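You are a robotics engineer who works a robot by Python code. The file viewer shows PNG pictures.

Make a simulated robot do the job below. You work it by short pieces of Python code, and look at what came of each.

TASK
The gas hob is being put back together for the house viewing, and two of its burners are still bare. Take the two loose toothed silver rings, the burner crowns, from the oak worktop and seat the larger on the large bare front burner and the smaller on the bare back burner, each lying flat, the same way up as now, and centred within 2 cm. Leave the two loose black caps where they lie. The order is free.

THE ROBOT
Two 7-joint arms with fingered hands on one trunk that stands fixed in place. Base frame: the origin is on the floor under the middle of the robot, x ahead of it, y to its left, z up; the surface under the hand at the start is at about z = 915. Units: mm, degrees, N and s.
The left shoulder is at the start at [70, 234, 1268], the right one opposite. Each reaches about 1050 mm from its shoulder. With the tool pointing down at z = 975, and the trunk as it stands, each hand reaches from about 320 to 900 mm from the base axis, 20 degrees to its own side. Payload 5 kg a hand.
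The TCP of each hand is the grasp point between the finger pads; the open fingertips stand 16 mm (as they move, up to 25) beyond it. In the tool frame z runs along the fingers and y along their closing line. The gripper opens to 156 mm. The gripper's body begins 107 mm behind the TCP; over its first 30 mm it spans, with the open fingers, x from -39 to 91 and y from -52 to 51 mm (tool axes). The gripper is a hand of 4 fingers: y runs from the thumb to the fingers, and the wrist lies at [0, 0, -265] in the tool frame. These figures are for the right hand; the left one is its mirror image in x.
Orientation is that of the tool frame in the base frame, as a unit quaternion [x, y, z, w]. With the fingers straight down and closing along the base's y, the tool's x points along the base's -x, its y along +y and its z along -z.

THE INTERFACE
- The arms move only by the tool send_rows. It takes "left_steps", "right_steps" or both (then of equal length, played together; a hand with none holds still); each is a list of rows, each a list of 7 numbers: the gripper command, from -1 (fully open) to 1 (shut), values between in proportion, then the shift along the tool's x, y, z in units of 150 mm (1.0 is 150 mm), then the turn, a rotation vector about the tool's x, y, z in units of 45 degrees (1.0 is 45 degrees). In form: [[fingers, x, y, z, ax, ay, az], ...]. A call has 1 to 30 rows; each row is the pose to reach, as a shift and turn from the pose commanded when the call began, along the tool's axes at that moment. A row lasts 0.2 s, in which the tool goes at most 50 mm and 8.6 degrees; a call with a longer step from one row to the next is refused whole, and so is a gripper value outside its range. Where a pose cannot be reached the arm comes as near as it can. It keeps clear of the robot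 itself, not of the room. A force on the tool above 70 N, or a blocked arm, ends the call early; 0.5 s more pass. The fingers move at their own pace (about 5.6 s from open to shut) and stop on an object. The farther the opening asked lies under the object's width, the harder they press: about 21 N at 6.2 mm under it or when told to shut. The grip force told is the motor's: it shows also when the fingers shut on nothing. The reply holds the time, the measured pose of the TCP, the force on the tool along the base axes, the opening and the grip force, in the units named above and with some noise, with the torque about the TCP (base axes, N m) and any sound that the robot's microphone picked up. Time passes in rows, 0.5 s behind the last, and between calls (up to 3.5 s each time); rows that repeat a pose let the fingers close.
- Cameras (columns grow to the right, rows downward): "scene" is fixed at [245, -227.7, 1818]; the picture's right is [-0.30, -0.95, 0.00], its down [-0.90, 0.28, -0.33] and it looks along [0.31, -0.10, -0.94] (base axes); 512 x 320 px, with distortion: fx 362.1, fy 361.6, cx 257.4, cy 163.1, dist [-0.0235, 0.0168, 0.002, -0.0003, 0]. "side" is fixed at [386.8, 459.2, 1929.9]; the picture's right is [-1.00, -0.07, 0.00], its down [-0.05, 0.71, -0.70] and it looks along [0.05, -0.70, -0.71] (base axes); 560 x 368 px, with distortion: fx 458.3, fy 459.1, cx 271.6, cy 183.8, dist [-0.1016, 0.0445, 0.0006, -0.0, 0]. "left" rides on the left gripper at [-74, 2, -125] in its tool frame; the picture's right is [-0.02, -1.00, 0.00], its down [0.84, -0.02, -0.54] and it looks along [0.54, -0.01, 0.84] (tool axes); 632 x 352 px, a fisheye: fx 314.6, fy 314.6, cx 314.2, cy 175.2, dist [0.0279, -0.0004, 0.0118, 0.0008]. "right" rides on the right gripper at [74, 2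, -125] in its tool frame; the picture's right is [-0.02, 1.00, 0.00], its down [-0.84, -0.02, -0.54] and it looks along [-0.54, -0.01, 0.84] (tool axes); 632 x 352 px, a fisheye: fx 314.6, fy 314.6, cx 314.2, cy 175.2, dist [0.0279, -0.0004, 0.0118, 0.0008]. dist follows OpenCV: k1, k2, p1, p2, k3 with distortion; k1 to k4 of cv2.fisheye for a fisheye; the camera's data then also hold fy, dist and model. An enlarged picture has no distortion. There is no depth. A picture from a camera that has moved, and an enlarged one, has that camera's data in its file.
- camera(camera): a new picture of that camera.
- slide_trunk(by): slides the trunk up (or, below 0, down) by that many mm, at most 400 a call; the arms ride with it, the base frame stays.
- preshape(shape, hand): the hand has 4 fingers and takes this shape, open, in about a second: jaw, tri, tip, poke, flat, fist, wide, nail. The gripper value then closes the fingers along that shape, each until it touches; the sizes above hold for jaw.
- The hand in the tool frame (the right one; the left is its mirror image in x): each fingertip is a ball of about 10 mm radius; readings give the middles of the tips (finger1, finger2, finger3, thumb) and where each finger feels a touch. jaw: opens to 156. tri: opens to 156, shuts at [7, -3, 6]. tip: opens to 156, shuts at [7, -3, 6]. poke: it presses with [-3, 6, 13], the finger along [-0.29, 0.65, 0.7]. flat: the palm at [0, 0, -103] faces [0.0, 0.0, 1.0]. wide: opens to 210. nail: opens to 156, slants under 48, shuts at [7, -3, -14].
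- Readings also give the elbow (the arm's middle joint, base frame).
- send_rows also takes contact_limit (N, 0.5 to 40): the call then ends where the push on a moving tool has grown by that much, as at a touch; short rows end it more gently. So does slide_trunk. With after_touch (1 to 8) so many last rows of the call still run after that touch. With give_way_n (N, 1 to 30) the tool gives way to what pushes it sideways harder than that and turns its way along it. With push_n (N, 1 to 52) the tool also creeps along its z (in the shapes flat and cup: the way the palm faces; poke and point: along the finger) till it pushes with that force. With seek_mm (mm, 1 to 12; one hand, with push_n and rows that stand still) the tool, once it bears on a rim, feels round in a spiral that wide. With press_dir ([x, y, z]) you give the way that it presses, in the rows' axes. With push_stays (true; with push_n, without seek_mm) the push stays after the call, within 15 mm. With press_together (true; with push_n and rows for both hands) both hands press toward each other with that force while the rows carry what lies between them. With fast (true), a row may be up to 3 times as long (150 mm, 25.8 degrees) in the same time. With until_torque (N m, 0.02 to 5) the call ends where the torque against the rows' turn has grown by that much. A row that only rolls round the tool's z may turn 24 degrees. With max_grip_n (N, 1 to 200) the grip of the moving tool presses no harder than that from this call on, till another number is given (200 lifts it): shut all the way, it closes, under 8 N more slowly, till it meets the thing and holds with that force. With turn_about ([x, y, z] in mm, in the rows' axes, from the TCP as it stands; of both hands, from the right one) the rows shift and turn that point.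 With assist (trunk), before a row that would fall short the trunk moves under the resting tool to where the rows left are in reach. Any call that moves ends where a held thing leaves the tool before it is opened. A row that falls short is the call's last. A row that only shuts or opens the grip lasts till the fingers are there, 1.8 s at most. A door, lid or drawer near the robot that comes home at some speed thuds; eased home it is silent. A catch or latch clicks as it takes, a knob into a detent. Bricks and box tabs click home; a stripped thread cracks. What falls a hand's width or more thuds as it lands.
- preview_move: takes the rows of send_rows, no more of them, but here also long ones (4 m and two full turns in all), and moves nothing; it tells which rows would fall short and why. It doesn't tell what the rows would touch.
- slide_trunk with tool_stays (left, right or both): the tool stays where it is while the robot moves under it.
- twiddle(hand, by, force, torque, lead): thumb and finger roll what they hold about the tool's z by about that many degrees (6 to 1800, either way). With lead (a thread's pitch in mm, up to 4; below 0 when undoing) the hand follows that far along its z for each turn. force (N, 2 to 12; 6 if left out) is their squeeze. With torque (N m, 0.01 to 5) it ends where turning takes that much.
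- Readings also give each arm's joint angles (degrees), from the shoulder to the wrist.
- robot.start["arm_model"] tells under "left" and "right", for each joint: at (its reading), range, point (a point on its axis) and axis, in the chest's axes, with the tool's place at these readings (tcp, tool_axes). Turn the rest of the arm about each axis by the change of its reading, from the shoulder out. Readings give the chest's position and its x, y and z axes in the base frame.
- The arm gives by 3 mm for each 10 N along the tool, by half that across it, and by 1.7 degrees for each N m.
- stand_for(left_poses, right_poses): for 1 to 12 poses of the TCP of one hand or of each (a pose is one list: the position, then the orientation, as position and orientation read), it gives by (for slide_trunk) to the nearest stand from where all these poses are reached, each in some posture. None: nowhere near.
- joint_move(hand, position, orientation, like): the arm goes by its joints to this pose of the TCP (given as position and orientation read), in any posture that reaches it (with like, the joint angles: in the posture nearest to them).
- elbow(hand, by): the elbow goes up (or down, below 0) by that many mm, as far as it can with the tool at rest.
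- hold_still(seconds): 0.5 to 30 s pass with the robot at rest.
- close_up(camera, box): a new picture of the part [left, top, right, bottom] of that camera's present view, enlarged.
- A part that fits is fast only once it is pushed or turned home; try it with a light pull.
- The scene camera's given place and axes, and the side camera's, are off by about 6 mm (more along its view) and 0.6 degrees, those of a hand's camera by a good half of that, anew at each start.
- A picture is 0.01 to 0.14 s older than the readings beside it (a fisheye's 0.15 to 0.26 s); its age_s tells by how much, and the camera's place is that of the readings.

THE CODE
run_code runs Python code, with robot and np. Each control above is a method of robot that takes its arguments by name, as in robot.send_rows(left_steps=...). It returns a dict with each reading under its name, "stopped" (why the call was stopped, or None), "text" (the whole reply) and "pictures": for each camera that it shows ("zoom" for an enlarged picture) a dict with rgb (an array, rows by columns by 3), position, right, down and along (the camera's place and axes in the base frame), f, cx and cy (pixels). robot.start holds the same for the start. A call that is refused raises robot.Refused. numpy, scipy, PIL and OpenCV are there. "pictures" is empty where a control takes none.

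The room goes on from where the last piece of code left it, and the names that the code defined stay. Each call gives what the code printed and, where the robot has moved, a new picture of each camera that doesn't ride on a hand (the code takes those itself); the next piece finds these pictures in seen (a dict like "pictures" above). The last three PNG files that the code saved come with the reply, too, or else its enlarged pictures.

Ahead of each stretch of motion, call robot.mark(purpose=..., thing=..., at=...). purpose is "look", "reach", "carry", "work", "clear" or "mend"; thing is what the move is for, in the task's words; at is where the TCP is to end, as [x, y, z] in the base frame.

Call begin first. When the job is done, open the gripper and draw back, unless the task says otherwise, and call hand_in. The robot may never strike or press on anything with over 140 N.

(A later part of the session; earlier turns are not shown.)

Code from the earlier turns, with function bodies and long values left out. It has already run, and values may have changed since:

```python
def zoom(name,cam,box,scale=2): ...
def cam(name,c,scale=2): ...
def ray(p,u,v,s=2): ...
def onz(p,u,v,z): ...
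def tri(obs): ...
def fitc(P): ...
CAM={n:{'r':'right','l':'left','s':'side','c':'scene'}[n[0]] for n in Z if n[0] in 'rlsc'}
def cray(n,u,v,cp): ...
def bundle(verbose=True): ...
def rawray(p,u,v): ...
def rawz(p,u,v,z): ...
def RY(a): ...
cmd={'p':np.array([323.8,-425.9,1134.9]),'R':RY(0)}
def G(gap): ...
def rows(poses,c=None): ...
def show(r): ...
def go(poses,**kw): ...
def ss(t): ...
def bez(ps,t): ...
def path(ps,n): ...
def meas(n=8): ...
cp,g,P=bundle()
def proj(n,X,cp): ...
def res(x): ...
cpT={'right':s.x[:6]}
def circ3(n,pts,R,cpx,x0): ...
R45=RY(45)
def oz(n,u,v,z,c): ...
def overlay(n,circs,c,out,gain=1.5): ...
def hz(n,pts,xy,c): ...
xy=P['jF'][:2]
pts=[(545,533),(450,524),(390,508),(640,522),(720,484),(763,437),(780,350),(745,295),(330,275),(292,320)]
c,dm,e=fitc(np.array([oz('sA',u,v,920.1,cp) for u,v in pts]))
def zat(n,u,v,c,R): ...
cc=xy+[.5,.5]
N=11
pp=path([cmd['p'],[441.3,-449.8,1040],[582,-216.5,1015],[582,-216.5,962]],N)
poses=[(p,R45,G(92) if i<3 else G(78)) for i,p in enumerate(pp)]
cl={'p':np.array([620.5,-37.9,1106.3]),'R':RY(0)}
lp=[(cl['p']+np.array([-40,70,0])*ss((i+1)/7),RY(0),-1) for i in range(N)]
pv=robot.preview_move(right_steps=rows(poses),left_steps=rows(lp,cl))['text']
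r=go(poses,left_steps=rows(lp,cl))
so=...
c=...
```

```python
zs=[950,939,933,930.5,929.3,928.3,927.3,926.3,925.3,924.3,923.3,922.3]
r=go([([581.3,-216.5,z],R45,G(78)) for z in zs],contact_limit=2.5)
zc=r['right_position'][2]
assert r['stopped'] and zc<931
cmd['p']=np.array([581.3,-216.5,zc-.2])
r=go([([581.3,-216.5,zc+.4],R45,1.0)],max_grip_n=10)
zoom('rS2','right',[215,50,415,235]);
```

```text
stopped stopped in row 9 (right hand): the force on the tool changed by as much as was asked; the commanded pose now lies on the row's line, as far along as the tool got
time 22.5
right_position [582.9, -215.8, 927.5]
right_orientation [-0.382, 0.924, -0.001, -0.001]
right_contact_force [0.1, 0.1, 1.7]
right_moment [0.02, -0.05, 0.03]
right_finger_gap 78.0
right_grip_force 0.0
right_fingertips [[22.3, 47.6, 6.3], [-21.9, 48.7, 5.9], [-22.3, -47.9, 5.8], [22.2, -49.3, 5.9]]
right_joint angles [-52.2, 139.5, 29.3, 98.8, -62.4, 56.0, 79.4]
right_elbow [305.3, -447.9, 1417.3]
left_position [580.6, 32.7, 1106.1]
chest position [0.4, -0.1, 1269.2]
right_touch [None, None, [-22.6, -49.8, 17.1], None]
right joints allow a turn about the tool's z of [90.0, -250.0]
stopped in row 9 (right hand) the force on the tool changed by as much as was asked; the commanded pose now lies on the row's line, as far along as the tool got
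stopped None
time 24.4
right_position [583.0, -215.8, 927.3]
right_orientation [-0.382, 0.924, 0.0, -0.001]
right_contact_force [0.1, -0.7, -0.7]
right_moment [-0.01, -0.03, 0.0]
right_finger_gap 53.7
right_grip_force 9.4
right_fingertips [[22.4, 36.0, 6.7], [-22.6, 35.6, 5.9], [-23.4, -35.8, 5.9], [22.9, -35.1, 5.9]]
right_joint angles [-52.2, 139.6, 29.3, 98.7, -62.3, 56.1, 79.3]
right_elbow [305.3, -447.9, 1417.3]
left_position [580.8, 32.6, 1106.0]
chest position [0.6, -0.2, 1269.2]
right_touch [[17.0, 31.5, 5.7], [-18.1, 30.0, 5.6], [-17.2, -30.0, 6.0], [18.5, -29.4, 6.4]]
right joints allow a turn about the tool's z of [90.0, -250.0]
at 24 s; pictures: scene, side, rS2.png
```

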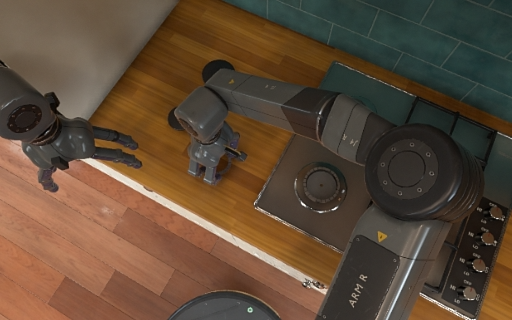

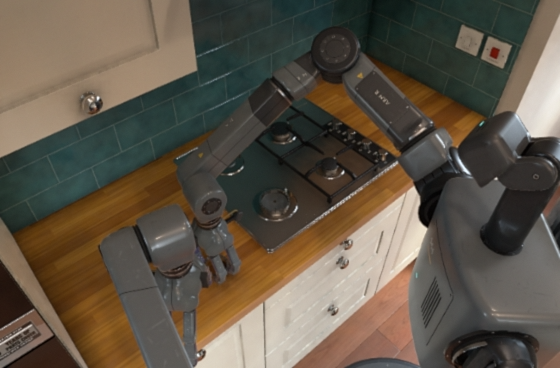

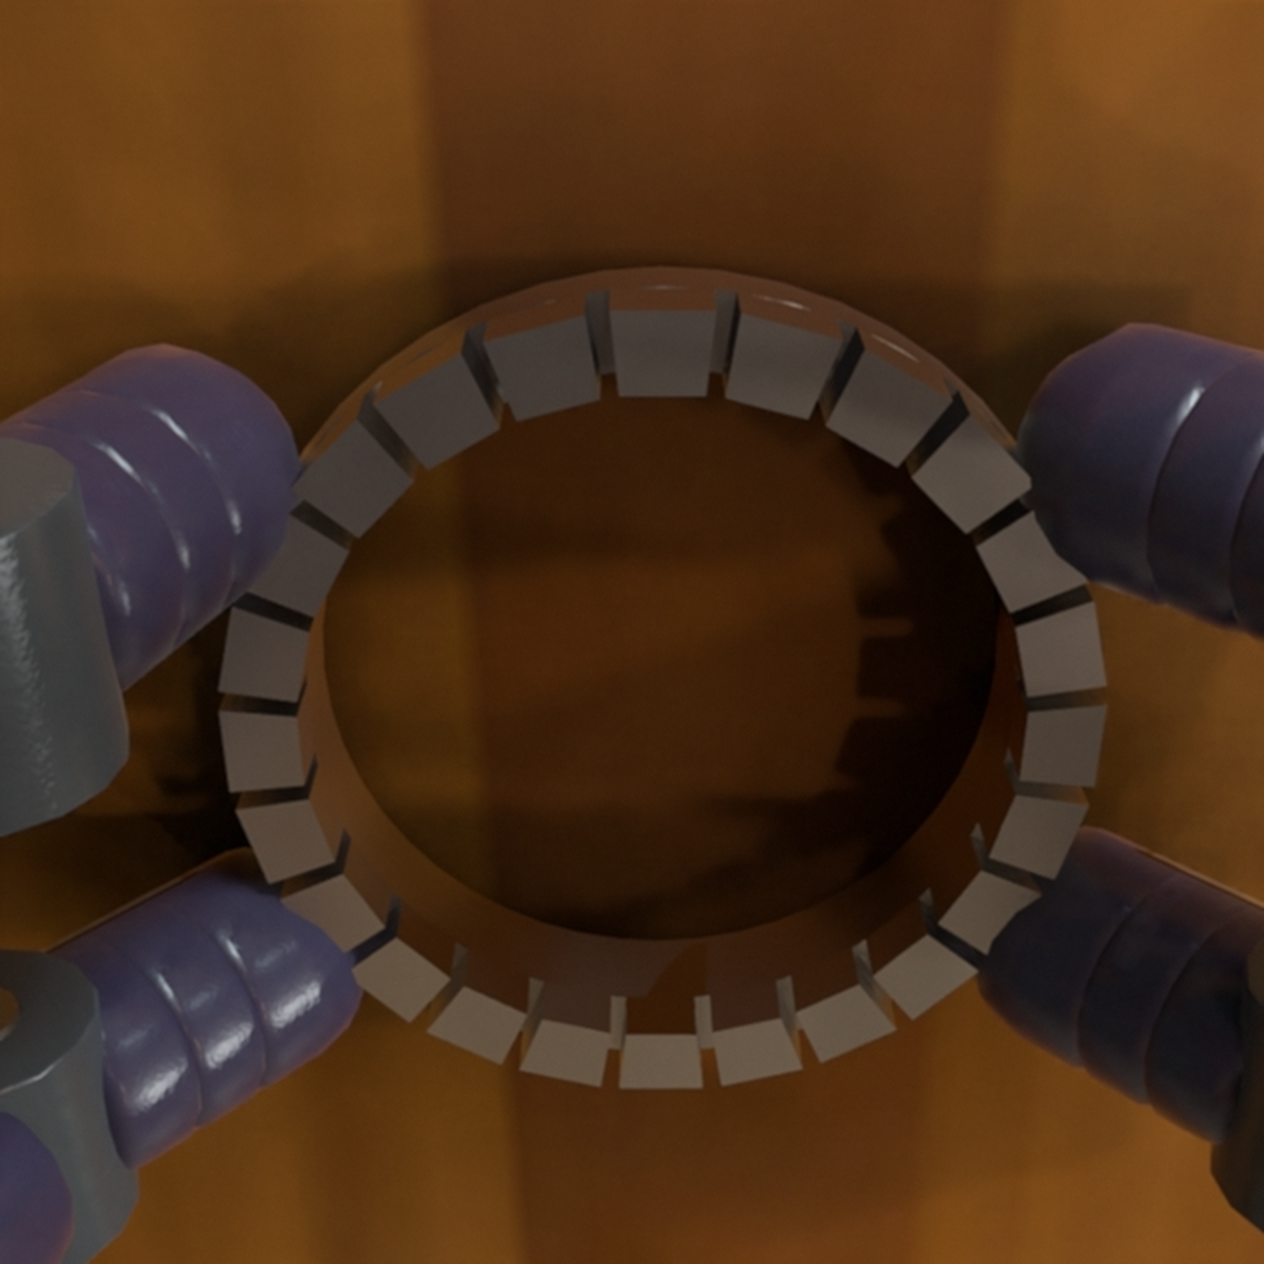

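```python
robot.mark(purpose='carry',thing='smaller burner crown',at=[607,-617,937])
pp=path([cmd['p'],[581.3,-216.5,1025],[607.3,-616.8,1005],[607.3,-616.8,956]],16)
print(np.round(pp))
r=go([(p,R45,1.0) for p in pp])
zoom('rS3','right',[215,50,415,235]);
```

```text
[[ 581. -217.  933.]
 [ 582. -222.  946.]
 [ 583. -237.  961.]
 [ 584. -261.  974.]
 [ 586. -293.  984.]
 [ 589. -329.  991.]
 [ 591. -368.  995.]
 [ 594. -409.  997.]
 [ 596. -450.  996.]
 [ 599. -489.  994.]
 [ 601. -526.  991.]
 [ 604. -558.  985.]
 [ 605. -586.  978.]
 [ 607. -605.  970.]
 [ 607. -616.  961.]
 [ 607. -617.  956.]]
stopped None
time 28.0
right_position [606.7, -615.5, 956.8]
right_orientation [-0.383, 0.924, 0.0, 0.0]
right_contact_force [-0.6, 0.2, 0.2]
right_moment [-0.04, 0.0, 0.02]
right_finger_gap 52.6
right_grip_force 9.9
right_fingertips [[22.3, 34.6, 6.2], [-21.9, 35.5, 6.2], [-22.3, -35.7, 6.2], [23.6, -35.9, 6.0]]
right_joint angles [-47.8, 115.4, 18.3, 65.6, -59.7, 69.7, 29.6]
right_elbow [211.2, -549.1, 1353.2]
left_position [580.7, 32.6, 1106.1]
chest position [0.5, -0.3, 1269.2]
right_touch [[17.5, 29.2, 6.0], [-18.6, 29.1, 5.9], [-17.6, -29.0, 5.9], [20.0, -28.6, 5.8]]
right joints allow a turn about the tool's z of [150.0, -200.0]
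at 28 s; pictures: scene, side, rS3.png
```

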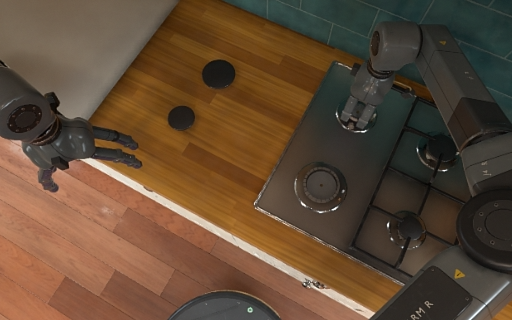

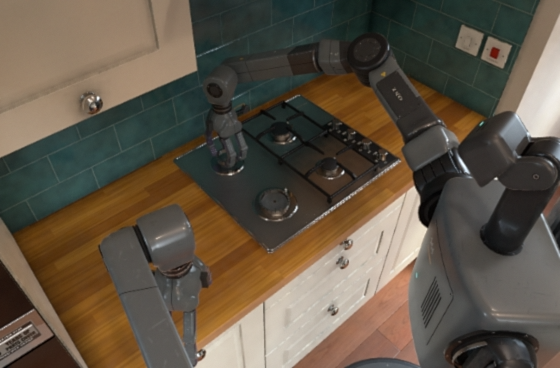

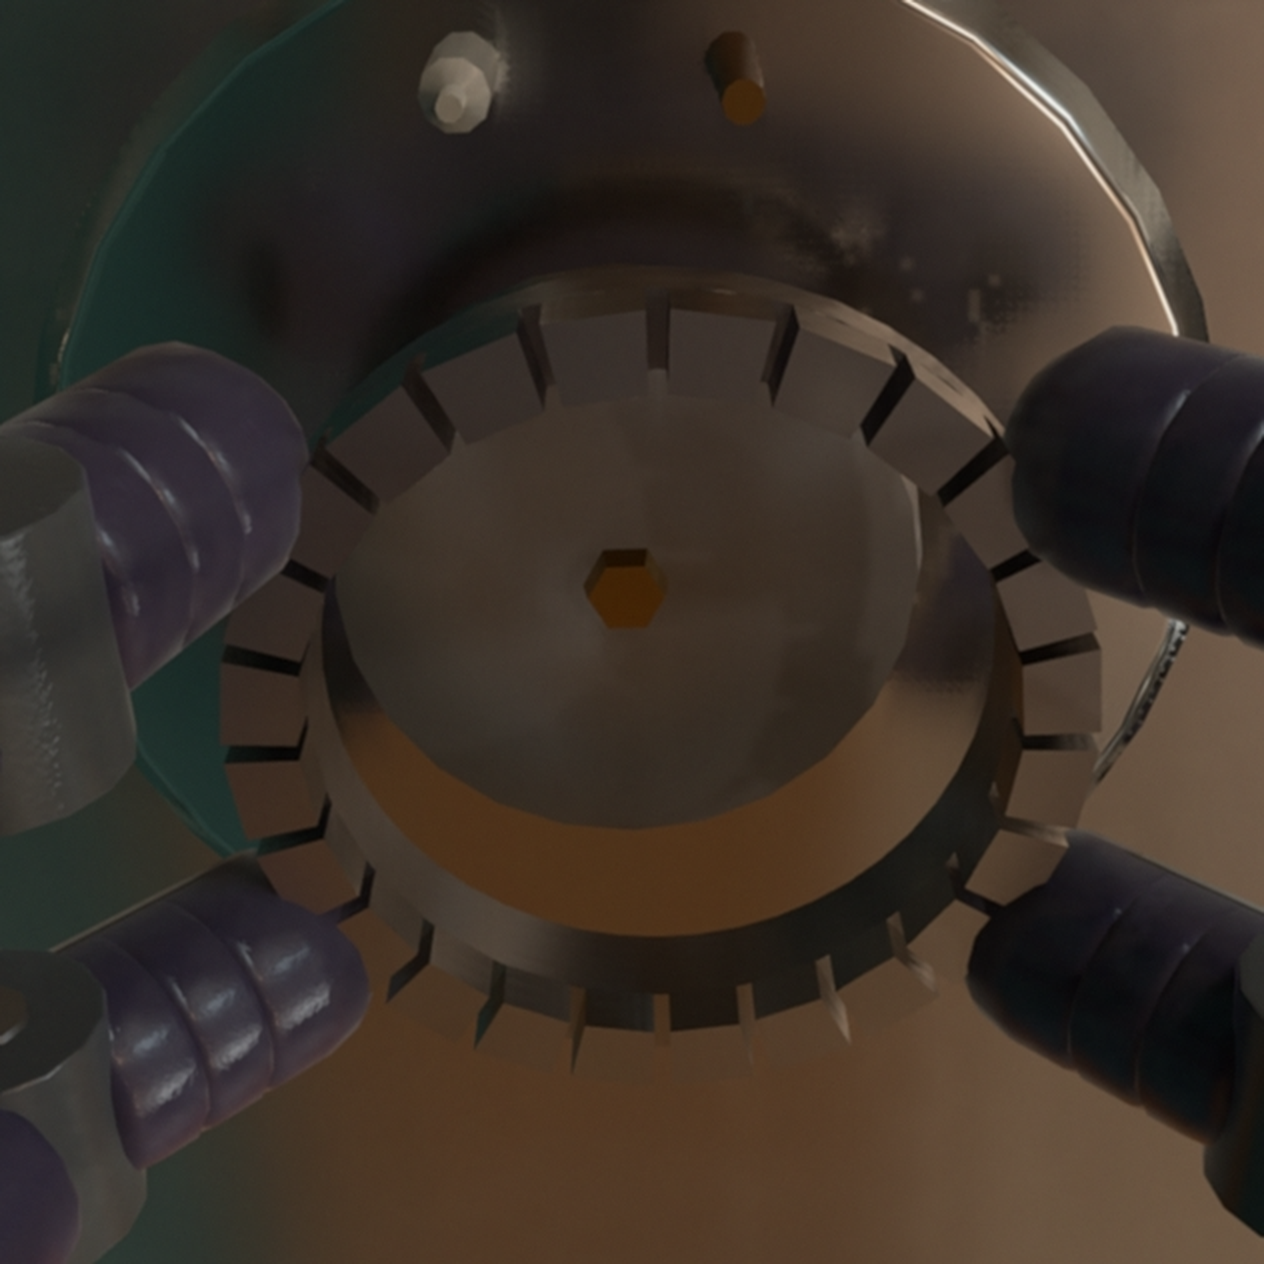

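```python
CAM.update(rS3='right',rS2='right')
so2=[(663,310),(787,327),(903,374),(1098,643),(1101,745),(1071,839),(945,996),(857,1045),(761,1077),(661,1089),(561,1079),(466,1048),(383,998),(254,846),(225,752),(226,649),(419,377),(535,328)]
print('on table',circ3('rS2',so2,34.45,cp,[580,-215,927]))
so3=[(593,315),(724,314),(846,347),(952,409),(470,353),(364,420),(221,705),(238,800),(1101,692),(1084,790),(1091,610),(430,1022),(521,1062),(617,1080),(712,1080),(805,1060),(897,1020)]
sib=[(324,640),(335,720),(385,815),(470,888),(560,925),(655,936),(760,921),(860,875),(945,790),(985,700),(995,630)]
db=[(334,580),(350,650),(385,712),(437,762),(497,801),(565,823),(635,829),(705,819),(770,794),(830,752),(878,698),(908,632),(919,560),(912,495)]
a=circ3('rS3',so3,34.45,cp,[605,-615,955]);print('ring',a,'bottom',fitc(np.array([oz('rS3',u,v,a[0][2]-13.6,cp) for u,v in sib])))
b=circ3('rS3',db,26.9,cp,[605,-615,926]);print('disc',b)
for z in(b[0][2],925,926.5):print(z,fitc(np.array([oz('rS3',u,v,z,cp) for u,v in db])),'jet',oz('rS3',626,598,z+2.9,cp).round(1))
```

```text
on table (array([ 577.6, -212.5,  928.9]), np.float64(0.13))
ring (array([ 603.1, -613.5,  954. ]), np.float64(0.13)) bottom (array([ 603. , -613.7]), np.float64(57.1), np.float64(0.09))
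disc (array([ 604.2, -616.3,  925.3]), np.float64(0.07))
925.3 (array([ 604.2, -616.3]), np.float64(53.8), np.float64(0.07)) jet [ 604.4 -616.1  928.2]
925 (array([ 604.3, -616.2]), np.float64(53.9), np.float64(0.07)) jet [ 604.6 -616.   927.9]
926.5 (array([ 603.8, -616.7]), np.float64(53.4), np.float64(0.07)) jet [ 604.  -616.5  929.4]
at 28 s; pictures: none, as the robot has not moved
```

```python
r=go([([608.2,-618.8,952],R45,1.0),([608.5,-619.5,946.5],R45,1.0),([608.5,-619.5,943.5],R45,1.0)])
zoom('rS4','right',[215,50,415,235]);CAM['rS4']='right'
overlay('rS4',[],cp,'rS4b.png',1.8)
```

```text
stopped None
time 29.1
right_position [608.6, -617.6, 942.7]
right_orientation [-0.382, 0.924, -0.001, -0.001]
right_contact_force [0.4, -0.3, -0.4]
right_moment [0.02, 0.02, 0.04]
right_finger_gap 52.5
right_grip_force 10.0
right_fingertips [[22.3, 34.6, 6.2], [-21.9, 35.5, 6.2], [-22.3, -35.7, 6.2], [23.6, -35.9, 6.0]]
right_joint angles [-50.2, 116.0, 18.7, 64.5, -58.5, 68.3, 28.8]
right_elbow [213.4, -546.2, 1347.3]
left_position [580.8, 32.4, 1106.0]
chest position [0.6, -0.4, 1269.2]
right_touch [[18.6, 30.0, 5.5], [-19.2, 28.9, 6.2], [-17.9, -29.0, 6.0], [19.5, -28.5, 6.1]]
right joints allow a turn about the tool's z of [150.0, -200.0]
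at 29 s; pictures: scene, side, rS4.png, rS4b.png
```

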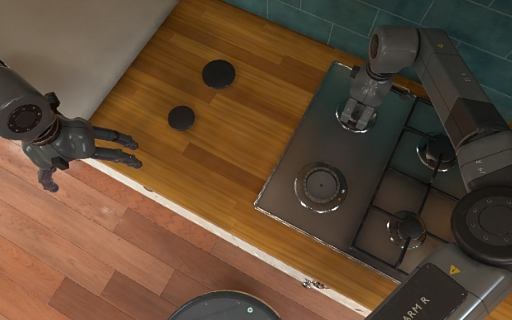

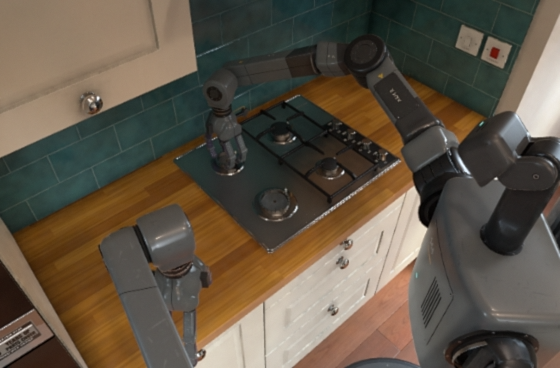

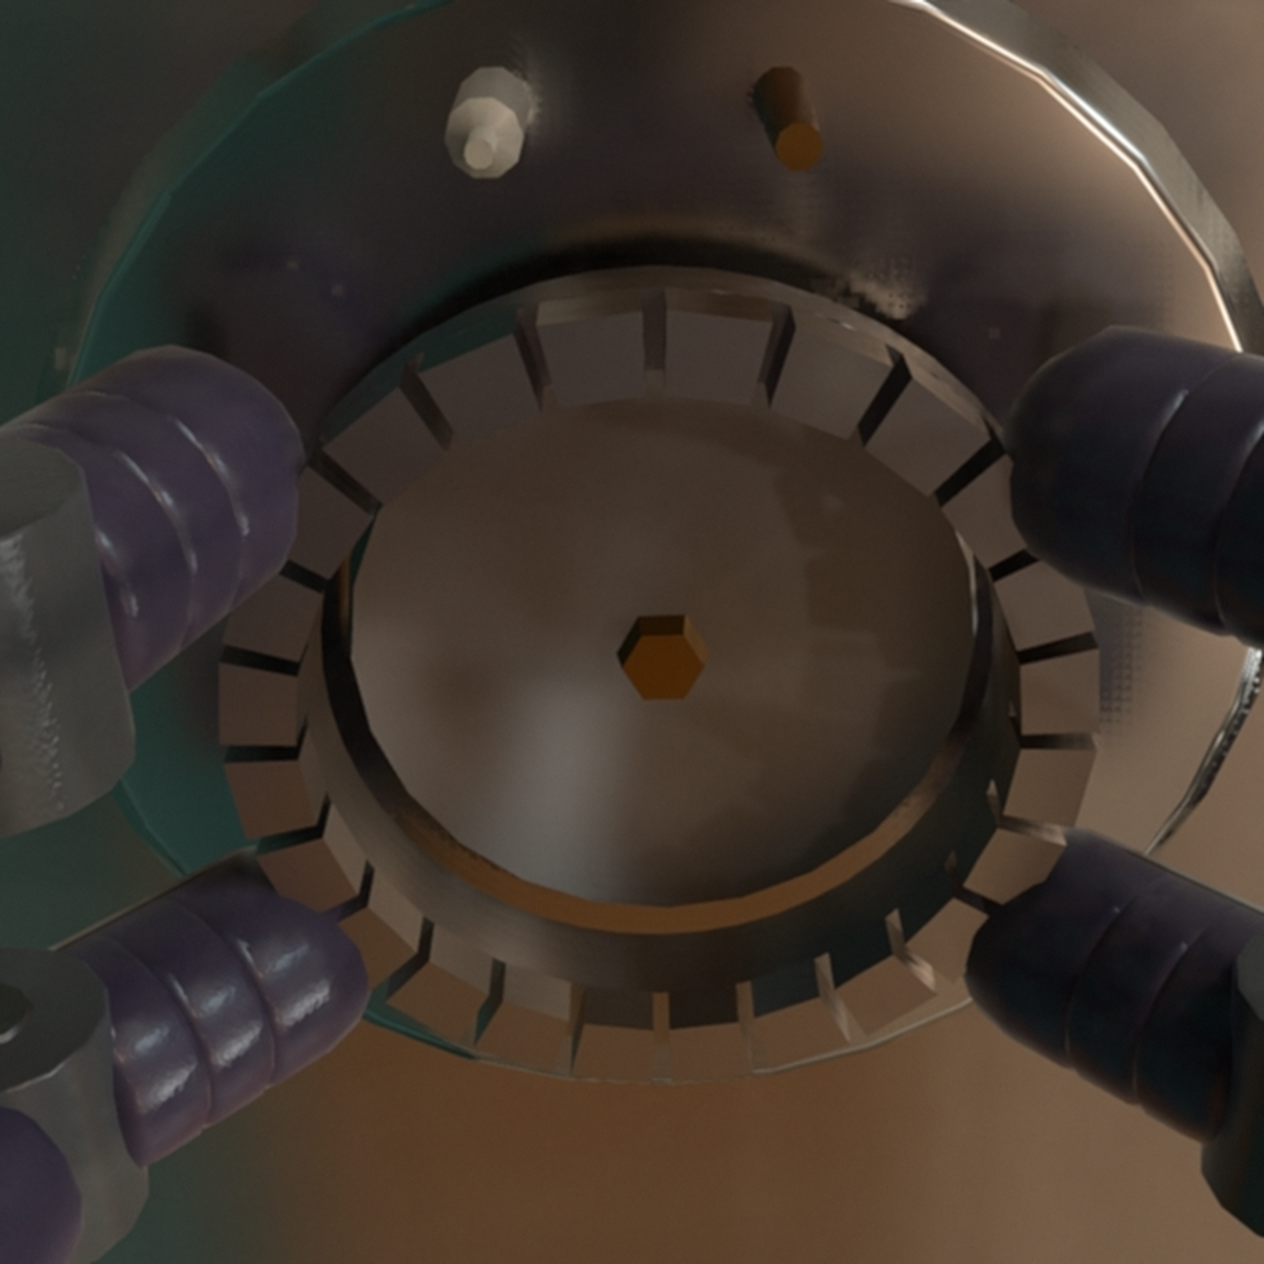

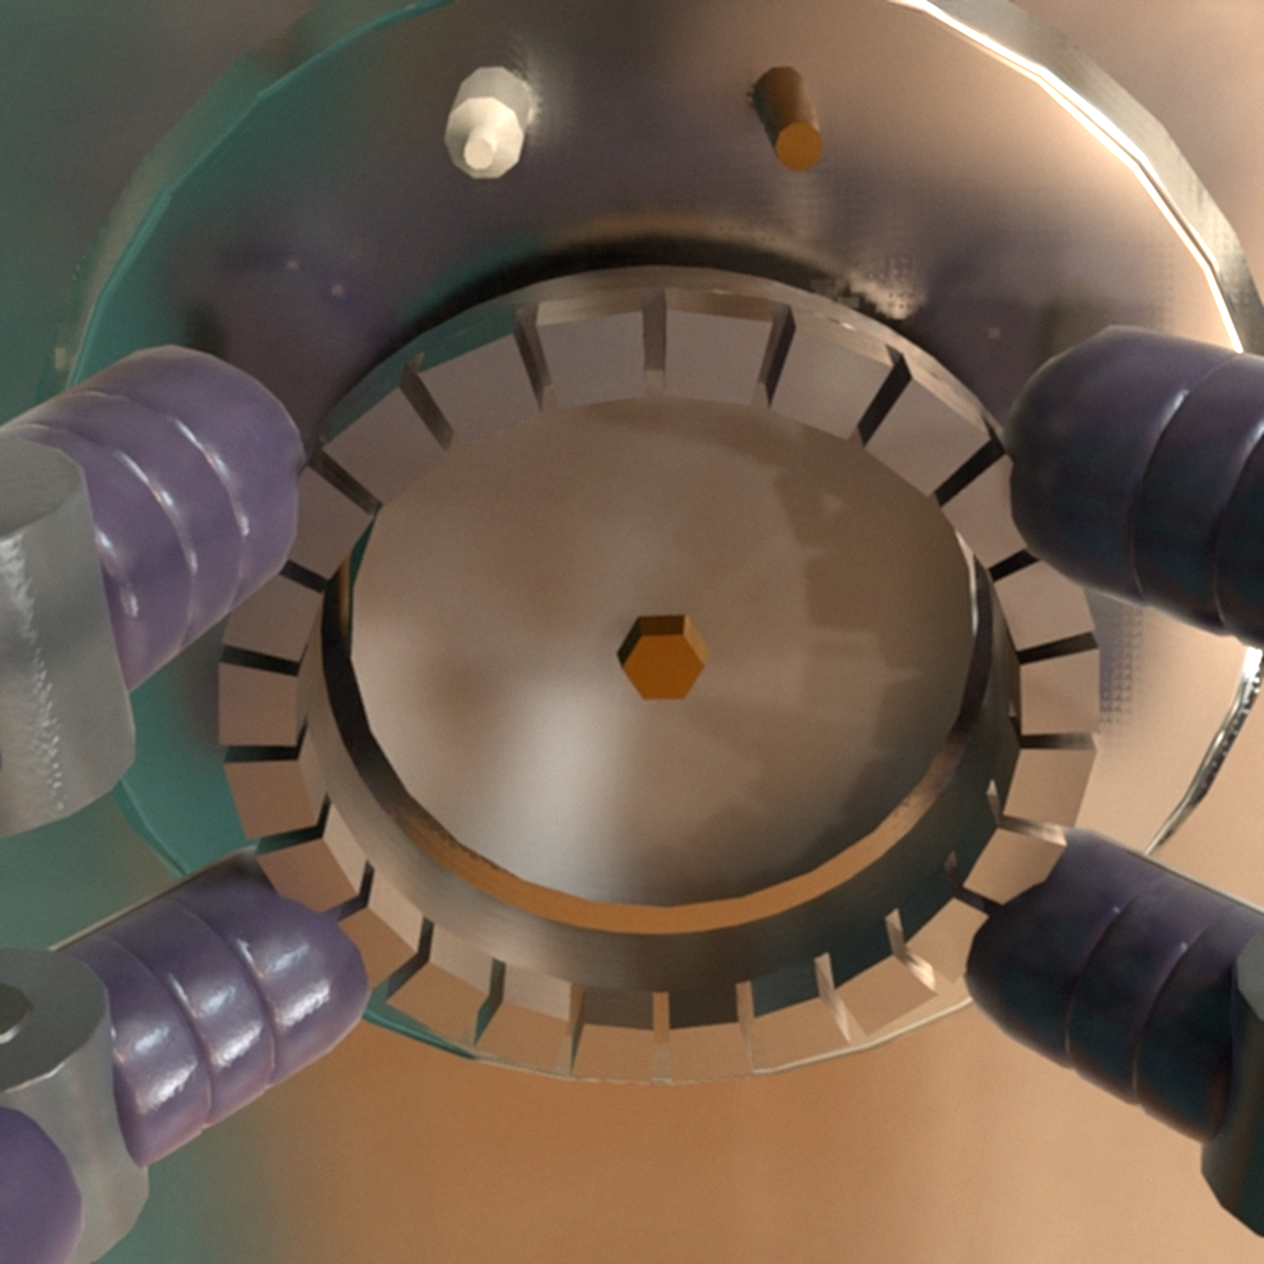

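```python
db=[(353,585),(352,660),(370,730),(405,792),(458,843),(522,882),(595,902),(668,907),(742,897),(812,871),(874,829),(926,775),(958,712),(973,640),(970,565)]
a=circ3('rS4',np.array(so3)-[2,1],34.45,cp,[605,-615,940]);b=circ3('rS4',db,26.9,cp,[605,-615,926]);print(a,b)
d=(b[0]-a[0])[:2];assert np.linalg.norm(d)<1.3
xy2=cmd['p'][:2]+d*.7
r=go([([*xy2,z],R45,1.0) for z in(942,940.5,939.3,938.3,937.3,936.3,935.3,934.3,933.3)],contact_limit=3)
zoom('rS5','right',[215,50,415,235]);CAM['rS5']='right';zoom('sB5','side',[195,140,260,185]);CAM['sB5']='side'
```

```text
(array([ 605.5, -615.6,  942.4]), np.float64(0.13)) (array([ 605. , -615.6,  926.7]), np.float64(0.11))
stopped stopped in row 9 (right hand): the force on the tool changed by as much as was asked; the commanded pose now lies on the row's line, as far along as the tool got
time 31.3
right_position [609.3, -618.8, 936.6]
right_orientation [-0.382, 0.924, -0.001, 0.0]
right_contact_force [0.3, 0.0, 1.4]
right_moment [0.01, -0.04, -0.01]
right_finger_gap 52.5
right_grip_force 10.0
right_fingertips [[22.3, 34.6, 6.2], [-21.9, 35.5, 6.2], [-22.3, -35.7, 6.2], [23.6, -35.9, 6.0]]
right_joint angles [-51.7, 115.2, 20.6, 64.4, -59.6, 68.2, 29.1]
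right_elbow [211.7, -548.1, 1343.2]
left_position [580.6, 32.7, 1106.1]
chest position [0.4, -0.2, 1269.0]
right_touch [[18.3, 28.8, 5.6], [-19.1, 28.5, 6.1], [-17.4, -28.5, 5.8], [19.8, -29.4, 6.0]]
right joints allow a turn about the tool's z of [150.0, -200.0]
stopped in row 9 (right hand) the force on the tool changed by as much as was asked; the commanded pose now lies on the row's line, as far along as the tool got
at 31 s; pictures: scene, side, rS5.png, sB5.png
```

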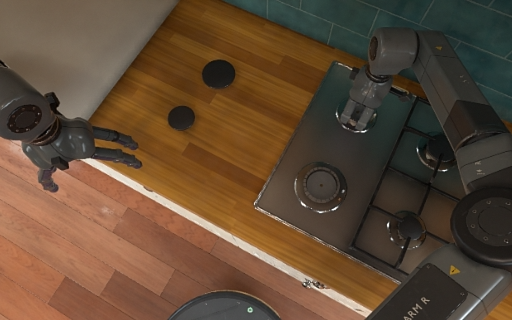

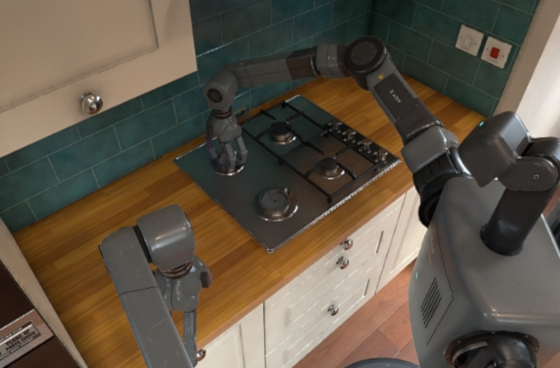

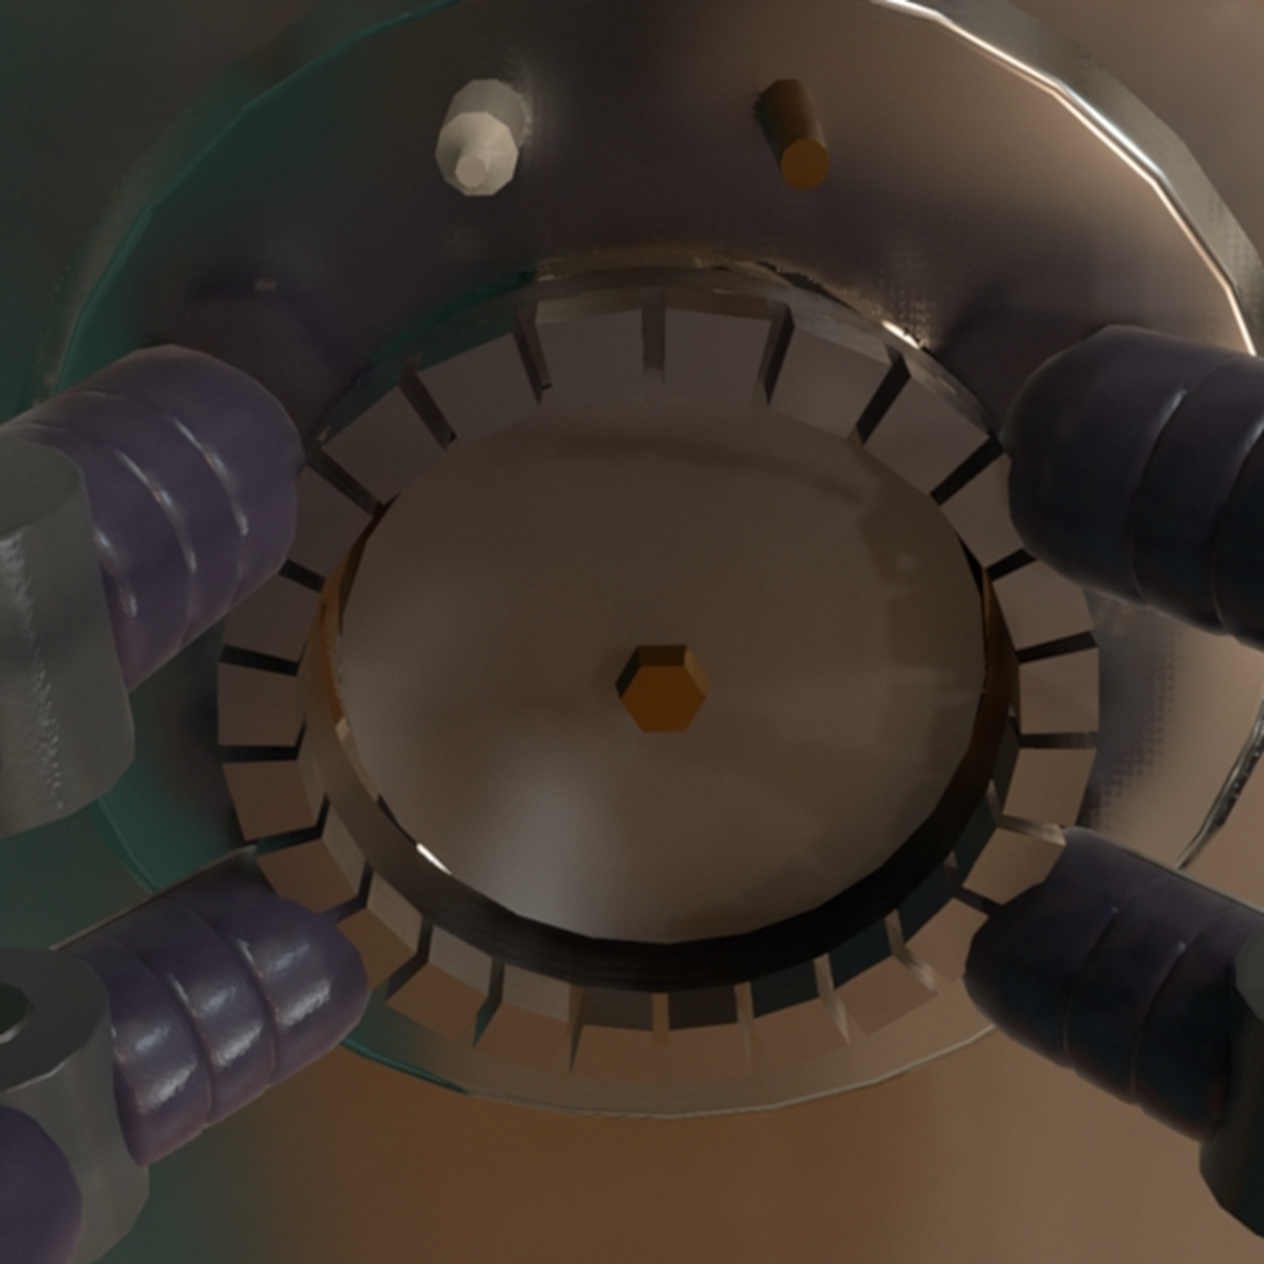

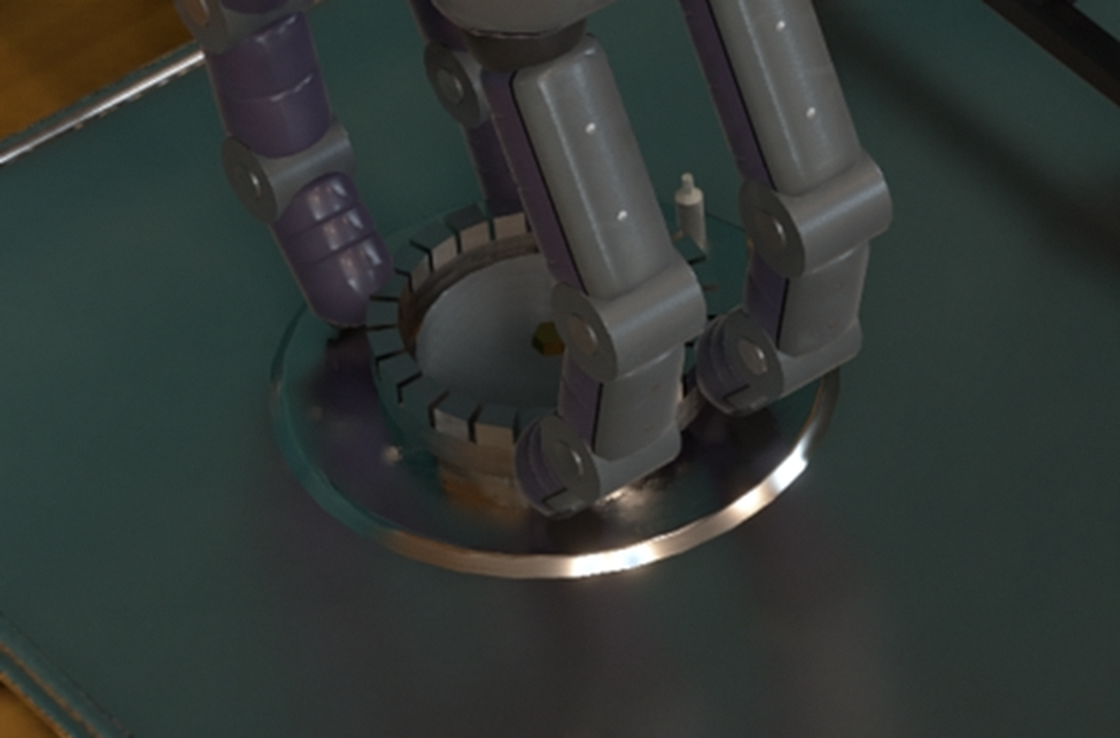

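```python
cmd['p']=np.array([*xy2,936.3])
robot.mark(purpose='clear',thing='smaller burner crown',at=[480,-570,1060])
r=go([(cmd['p'],R45,G(68))])
assert r['right_finger_gap']>63
pp=path([cmd['p'],[*xy2,1030],[570,-605,1055],[480,-570,1060]],12)
r=go([(p,R45,G(68) if i<1 else -1) for i,p in enumerate(pp)])
zoom('sEnd','side',[200,140,315,230]);zoom('cEnd','scene',[160,50,400,220]);zoom('sB7','side',[195,140,260,185]);
```

```text
stopped None
time 32.5
right_position [609.3, -618.8, 936.1]
right_orientation [-0.382, 0.924, -0.001, -0.001]
right_contact_force [0.4, 0.1, -0.7]
right_moment [0.0, -0.02, 0.0]
right_finger_gap 67.5
right_grip_force 0.1
right_fingertips [[22.3, 43.0, 6.4], [-22.2, 43.1, 5.7], [-21.5, -43.0, 6.1], [23.1, -43.8, 6.0]]
right_joint angles [-51.8, 115.3, 20.6, 64.3, -59.5, 68.2, 29.1]
right_elbow [216.3, -547.8, 1342.9]
left_position [580.7, 32.6, 1106.1]
chest position [0.5, -0.2, 1269.0]
left_mean force [0.09, -0.05, 0.14]
right_mean force [-0.14, 0.06, 0.71]
right joints allow a turn about the tool's z of [150.0, -200.0]
stopped None
time 35.4
right_position [481.0, -569.4, 1060.5]
right_orientation [-0.382, 0.924, -0.001, -0.001]
right_contact_force [0.0, -0.1, -0.5]
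right_moment [0.0, 0.04, -0.03]
right_finger_gap 154.8
right_grip_force 0.0
right_fingertips [[21.5, 88.0, 6.2], [-21.7, 88.3, 5.3], [-21.5, -87.9, 6.3], [21.7, -86.9, 6.4]]
right_joint angles [-14.4, 75.2, 33.8, 94.7, -103.6, 109.4, 41.2]
right_elbow [78.1, -579.7, 1192.2]
left_position [580.7, 32.8, 1106.0]
chest position [0.5, -0.0, 1269.5]
right joints allow a turn about the tool's z of [130.0, -210.0]
at 35 s; pictures: scene, side, sEnd.png, cEnd.png, sB7.png
```

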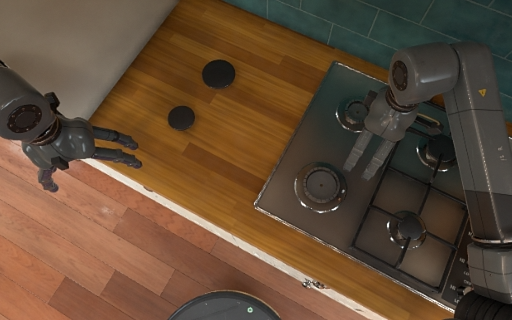

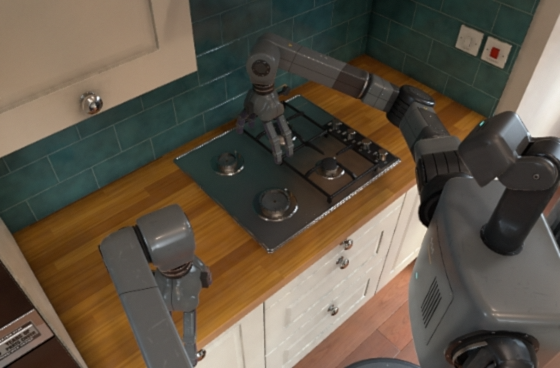

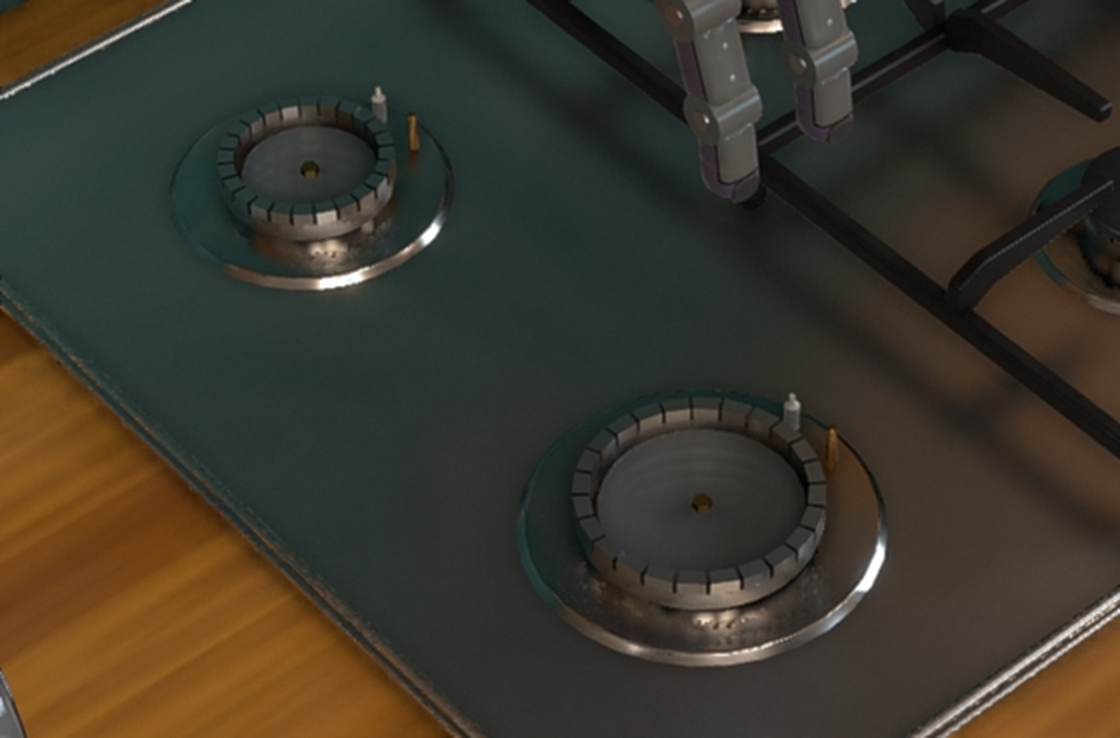

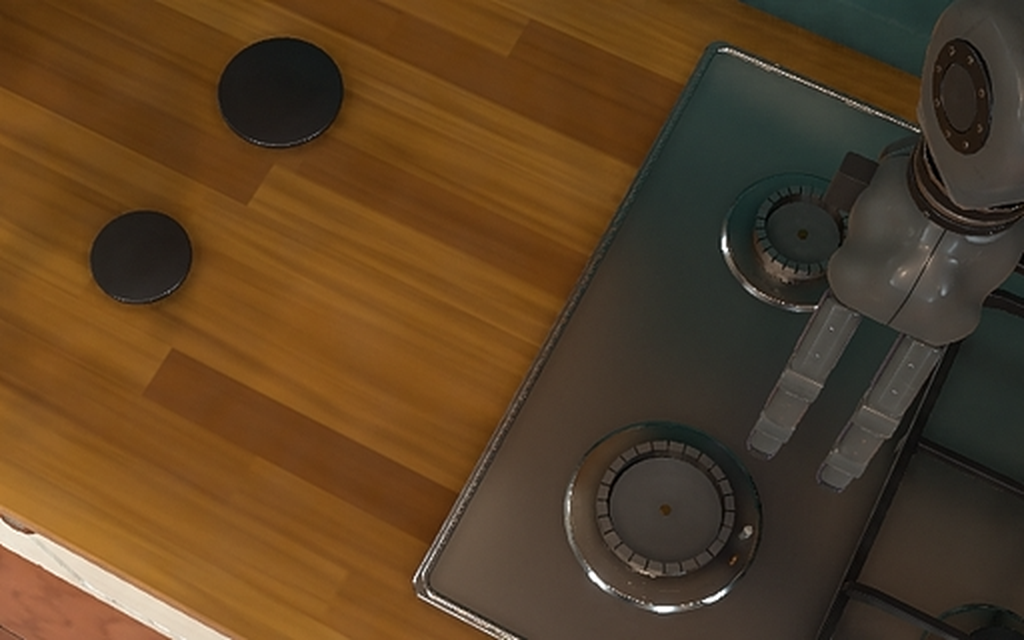

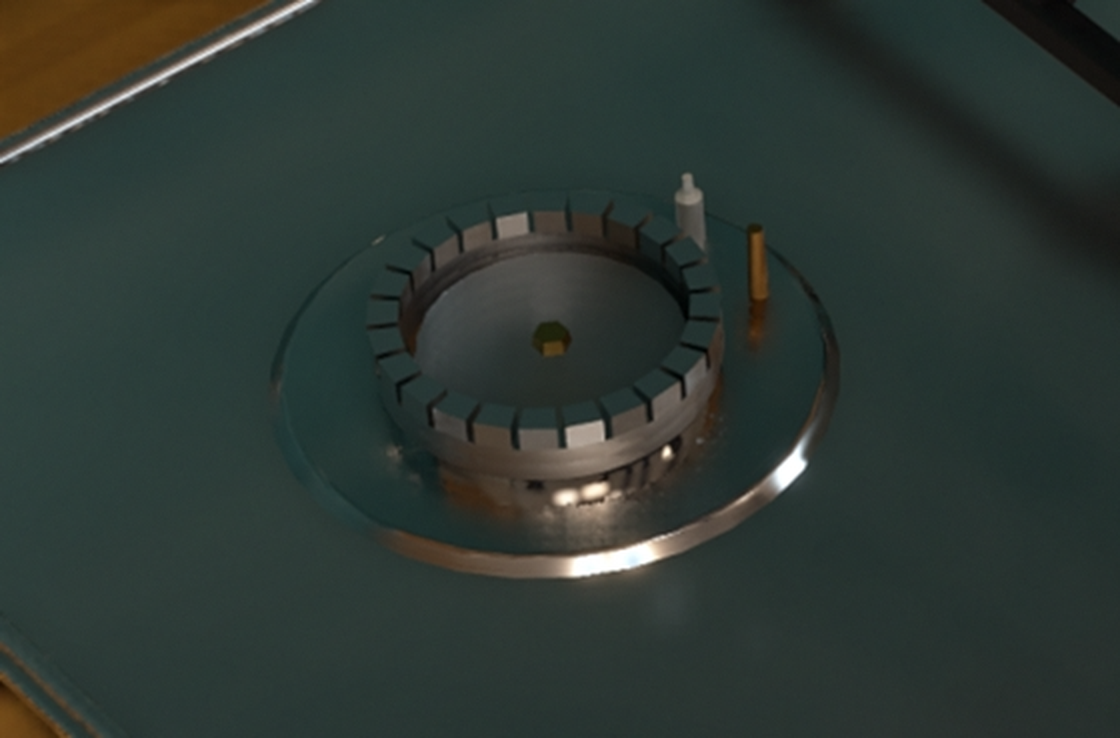

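```python
CAM.update(sB7='side',sF7='side')
for n,k,pts in(('sB7','jB',[(538,430),(586,426),(628,412),(666,391),(714,335),(713,288),(654,213),(570,195),(490,196),(412,238),(369,296),(375,357),(450,416),(493,427)]),('sF7','jF',[(502,463),(560,460),(618,445),(706,390),(742,300),(721,220),(638,152),(528,124),(420,141),(330,198),(288,278),(308,365),(386,434)])):
    c,dm,e=fitc(np.array([oz(n,u,v,936.3,cp) for u,v in pts]));print(k,'offset',(c-P[k][:2]).round(1),'diam',dm,'residual',e)
print('bottom small',zat('sB7',548,478,P['jB'][:2],34.6),'large',zat('sF7',520,508,P['jF'][:2],45.3),'assembled 922.6')
```

```text
jB offset [1.5 0.1] diam 69.3 residual 0.48
jF offset [0.8 0.4] diam 91.0 residual 0.25
bottom small 923.5 large 922.3 assembled 922.6
at 35 s; pictures: none, as the robot has not moved
```

Request:
hand_in()

```text
Handed in.
```

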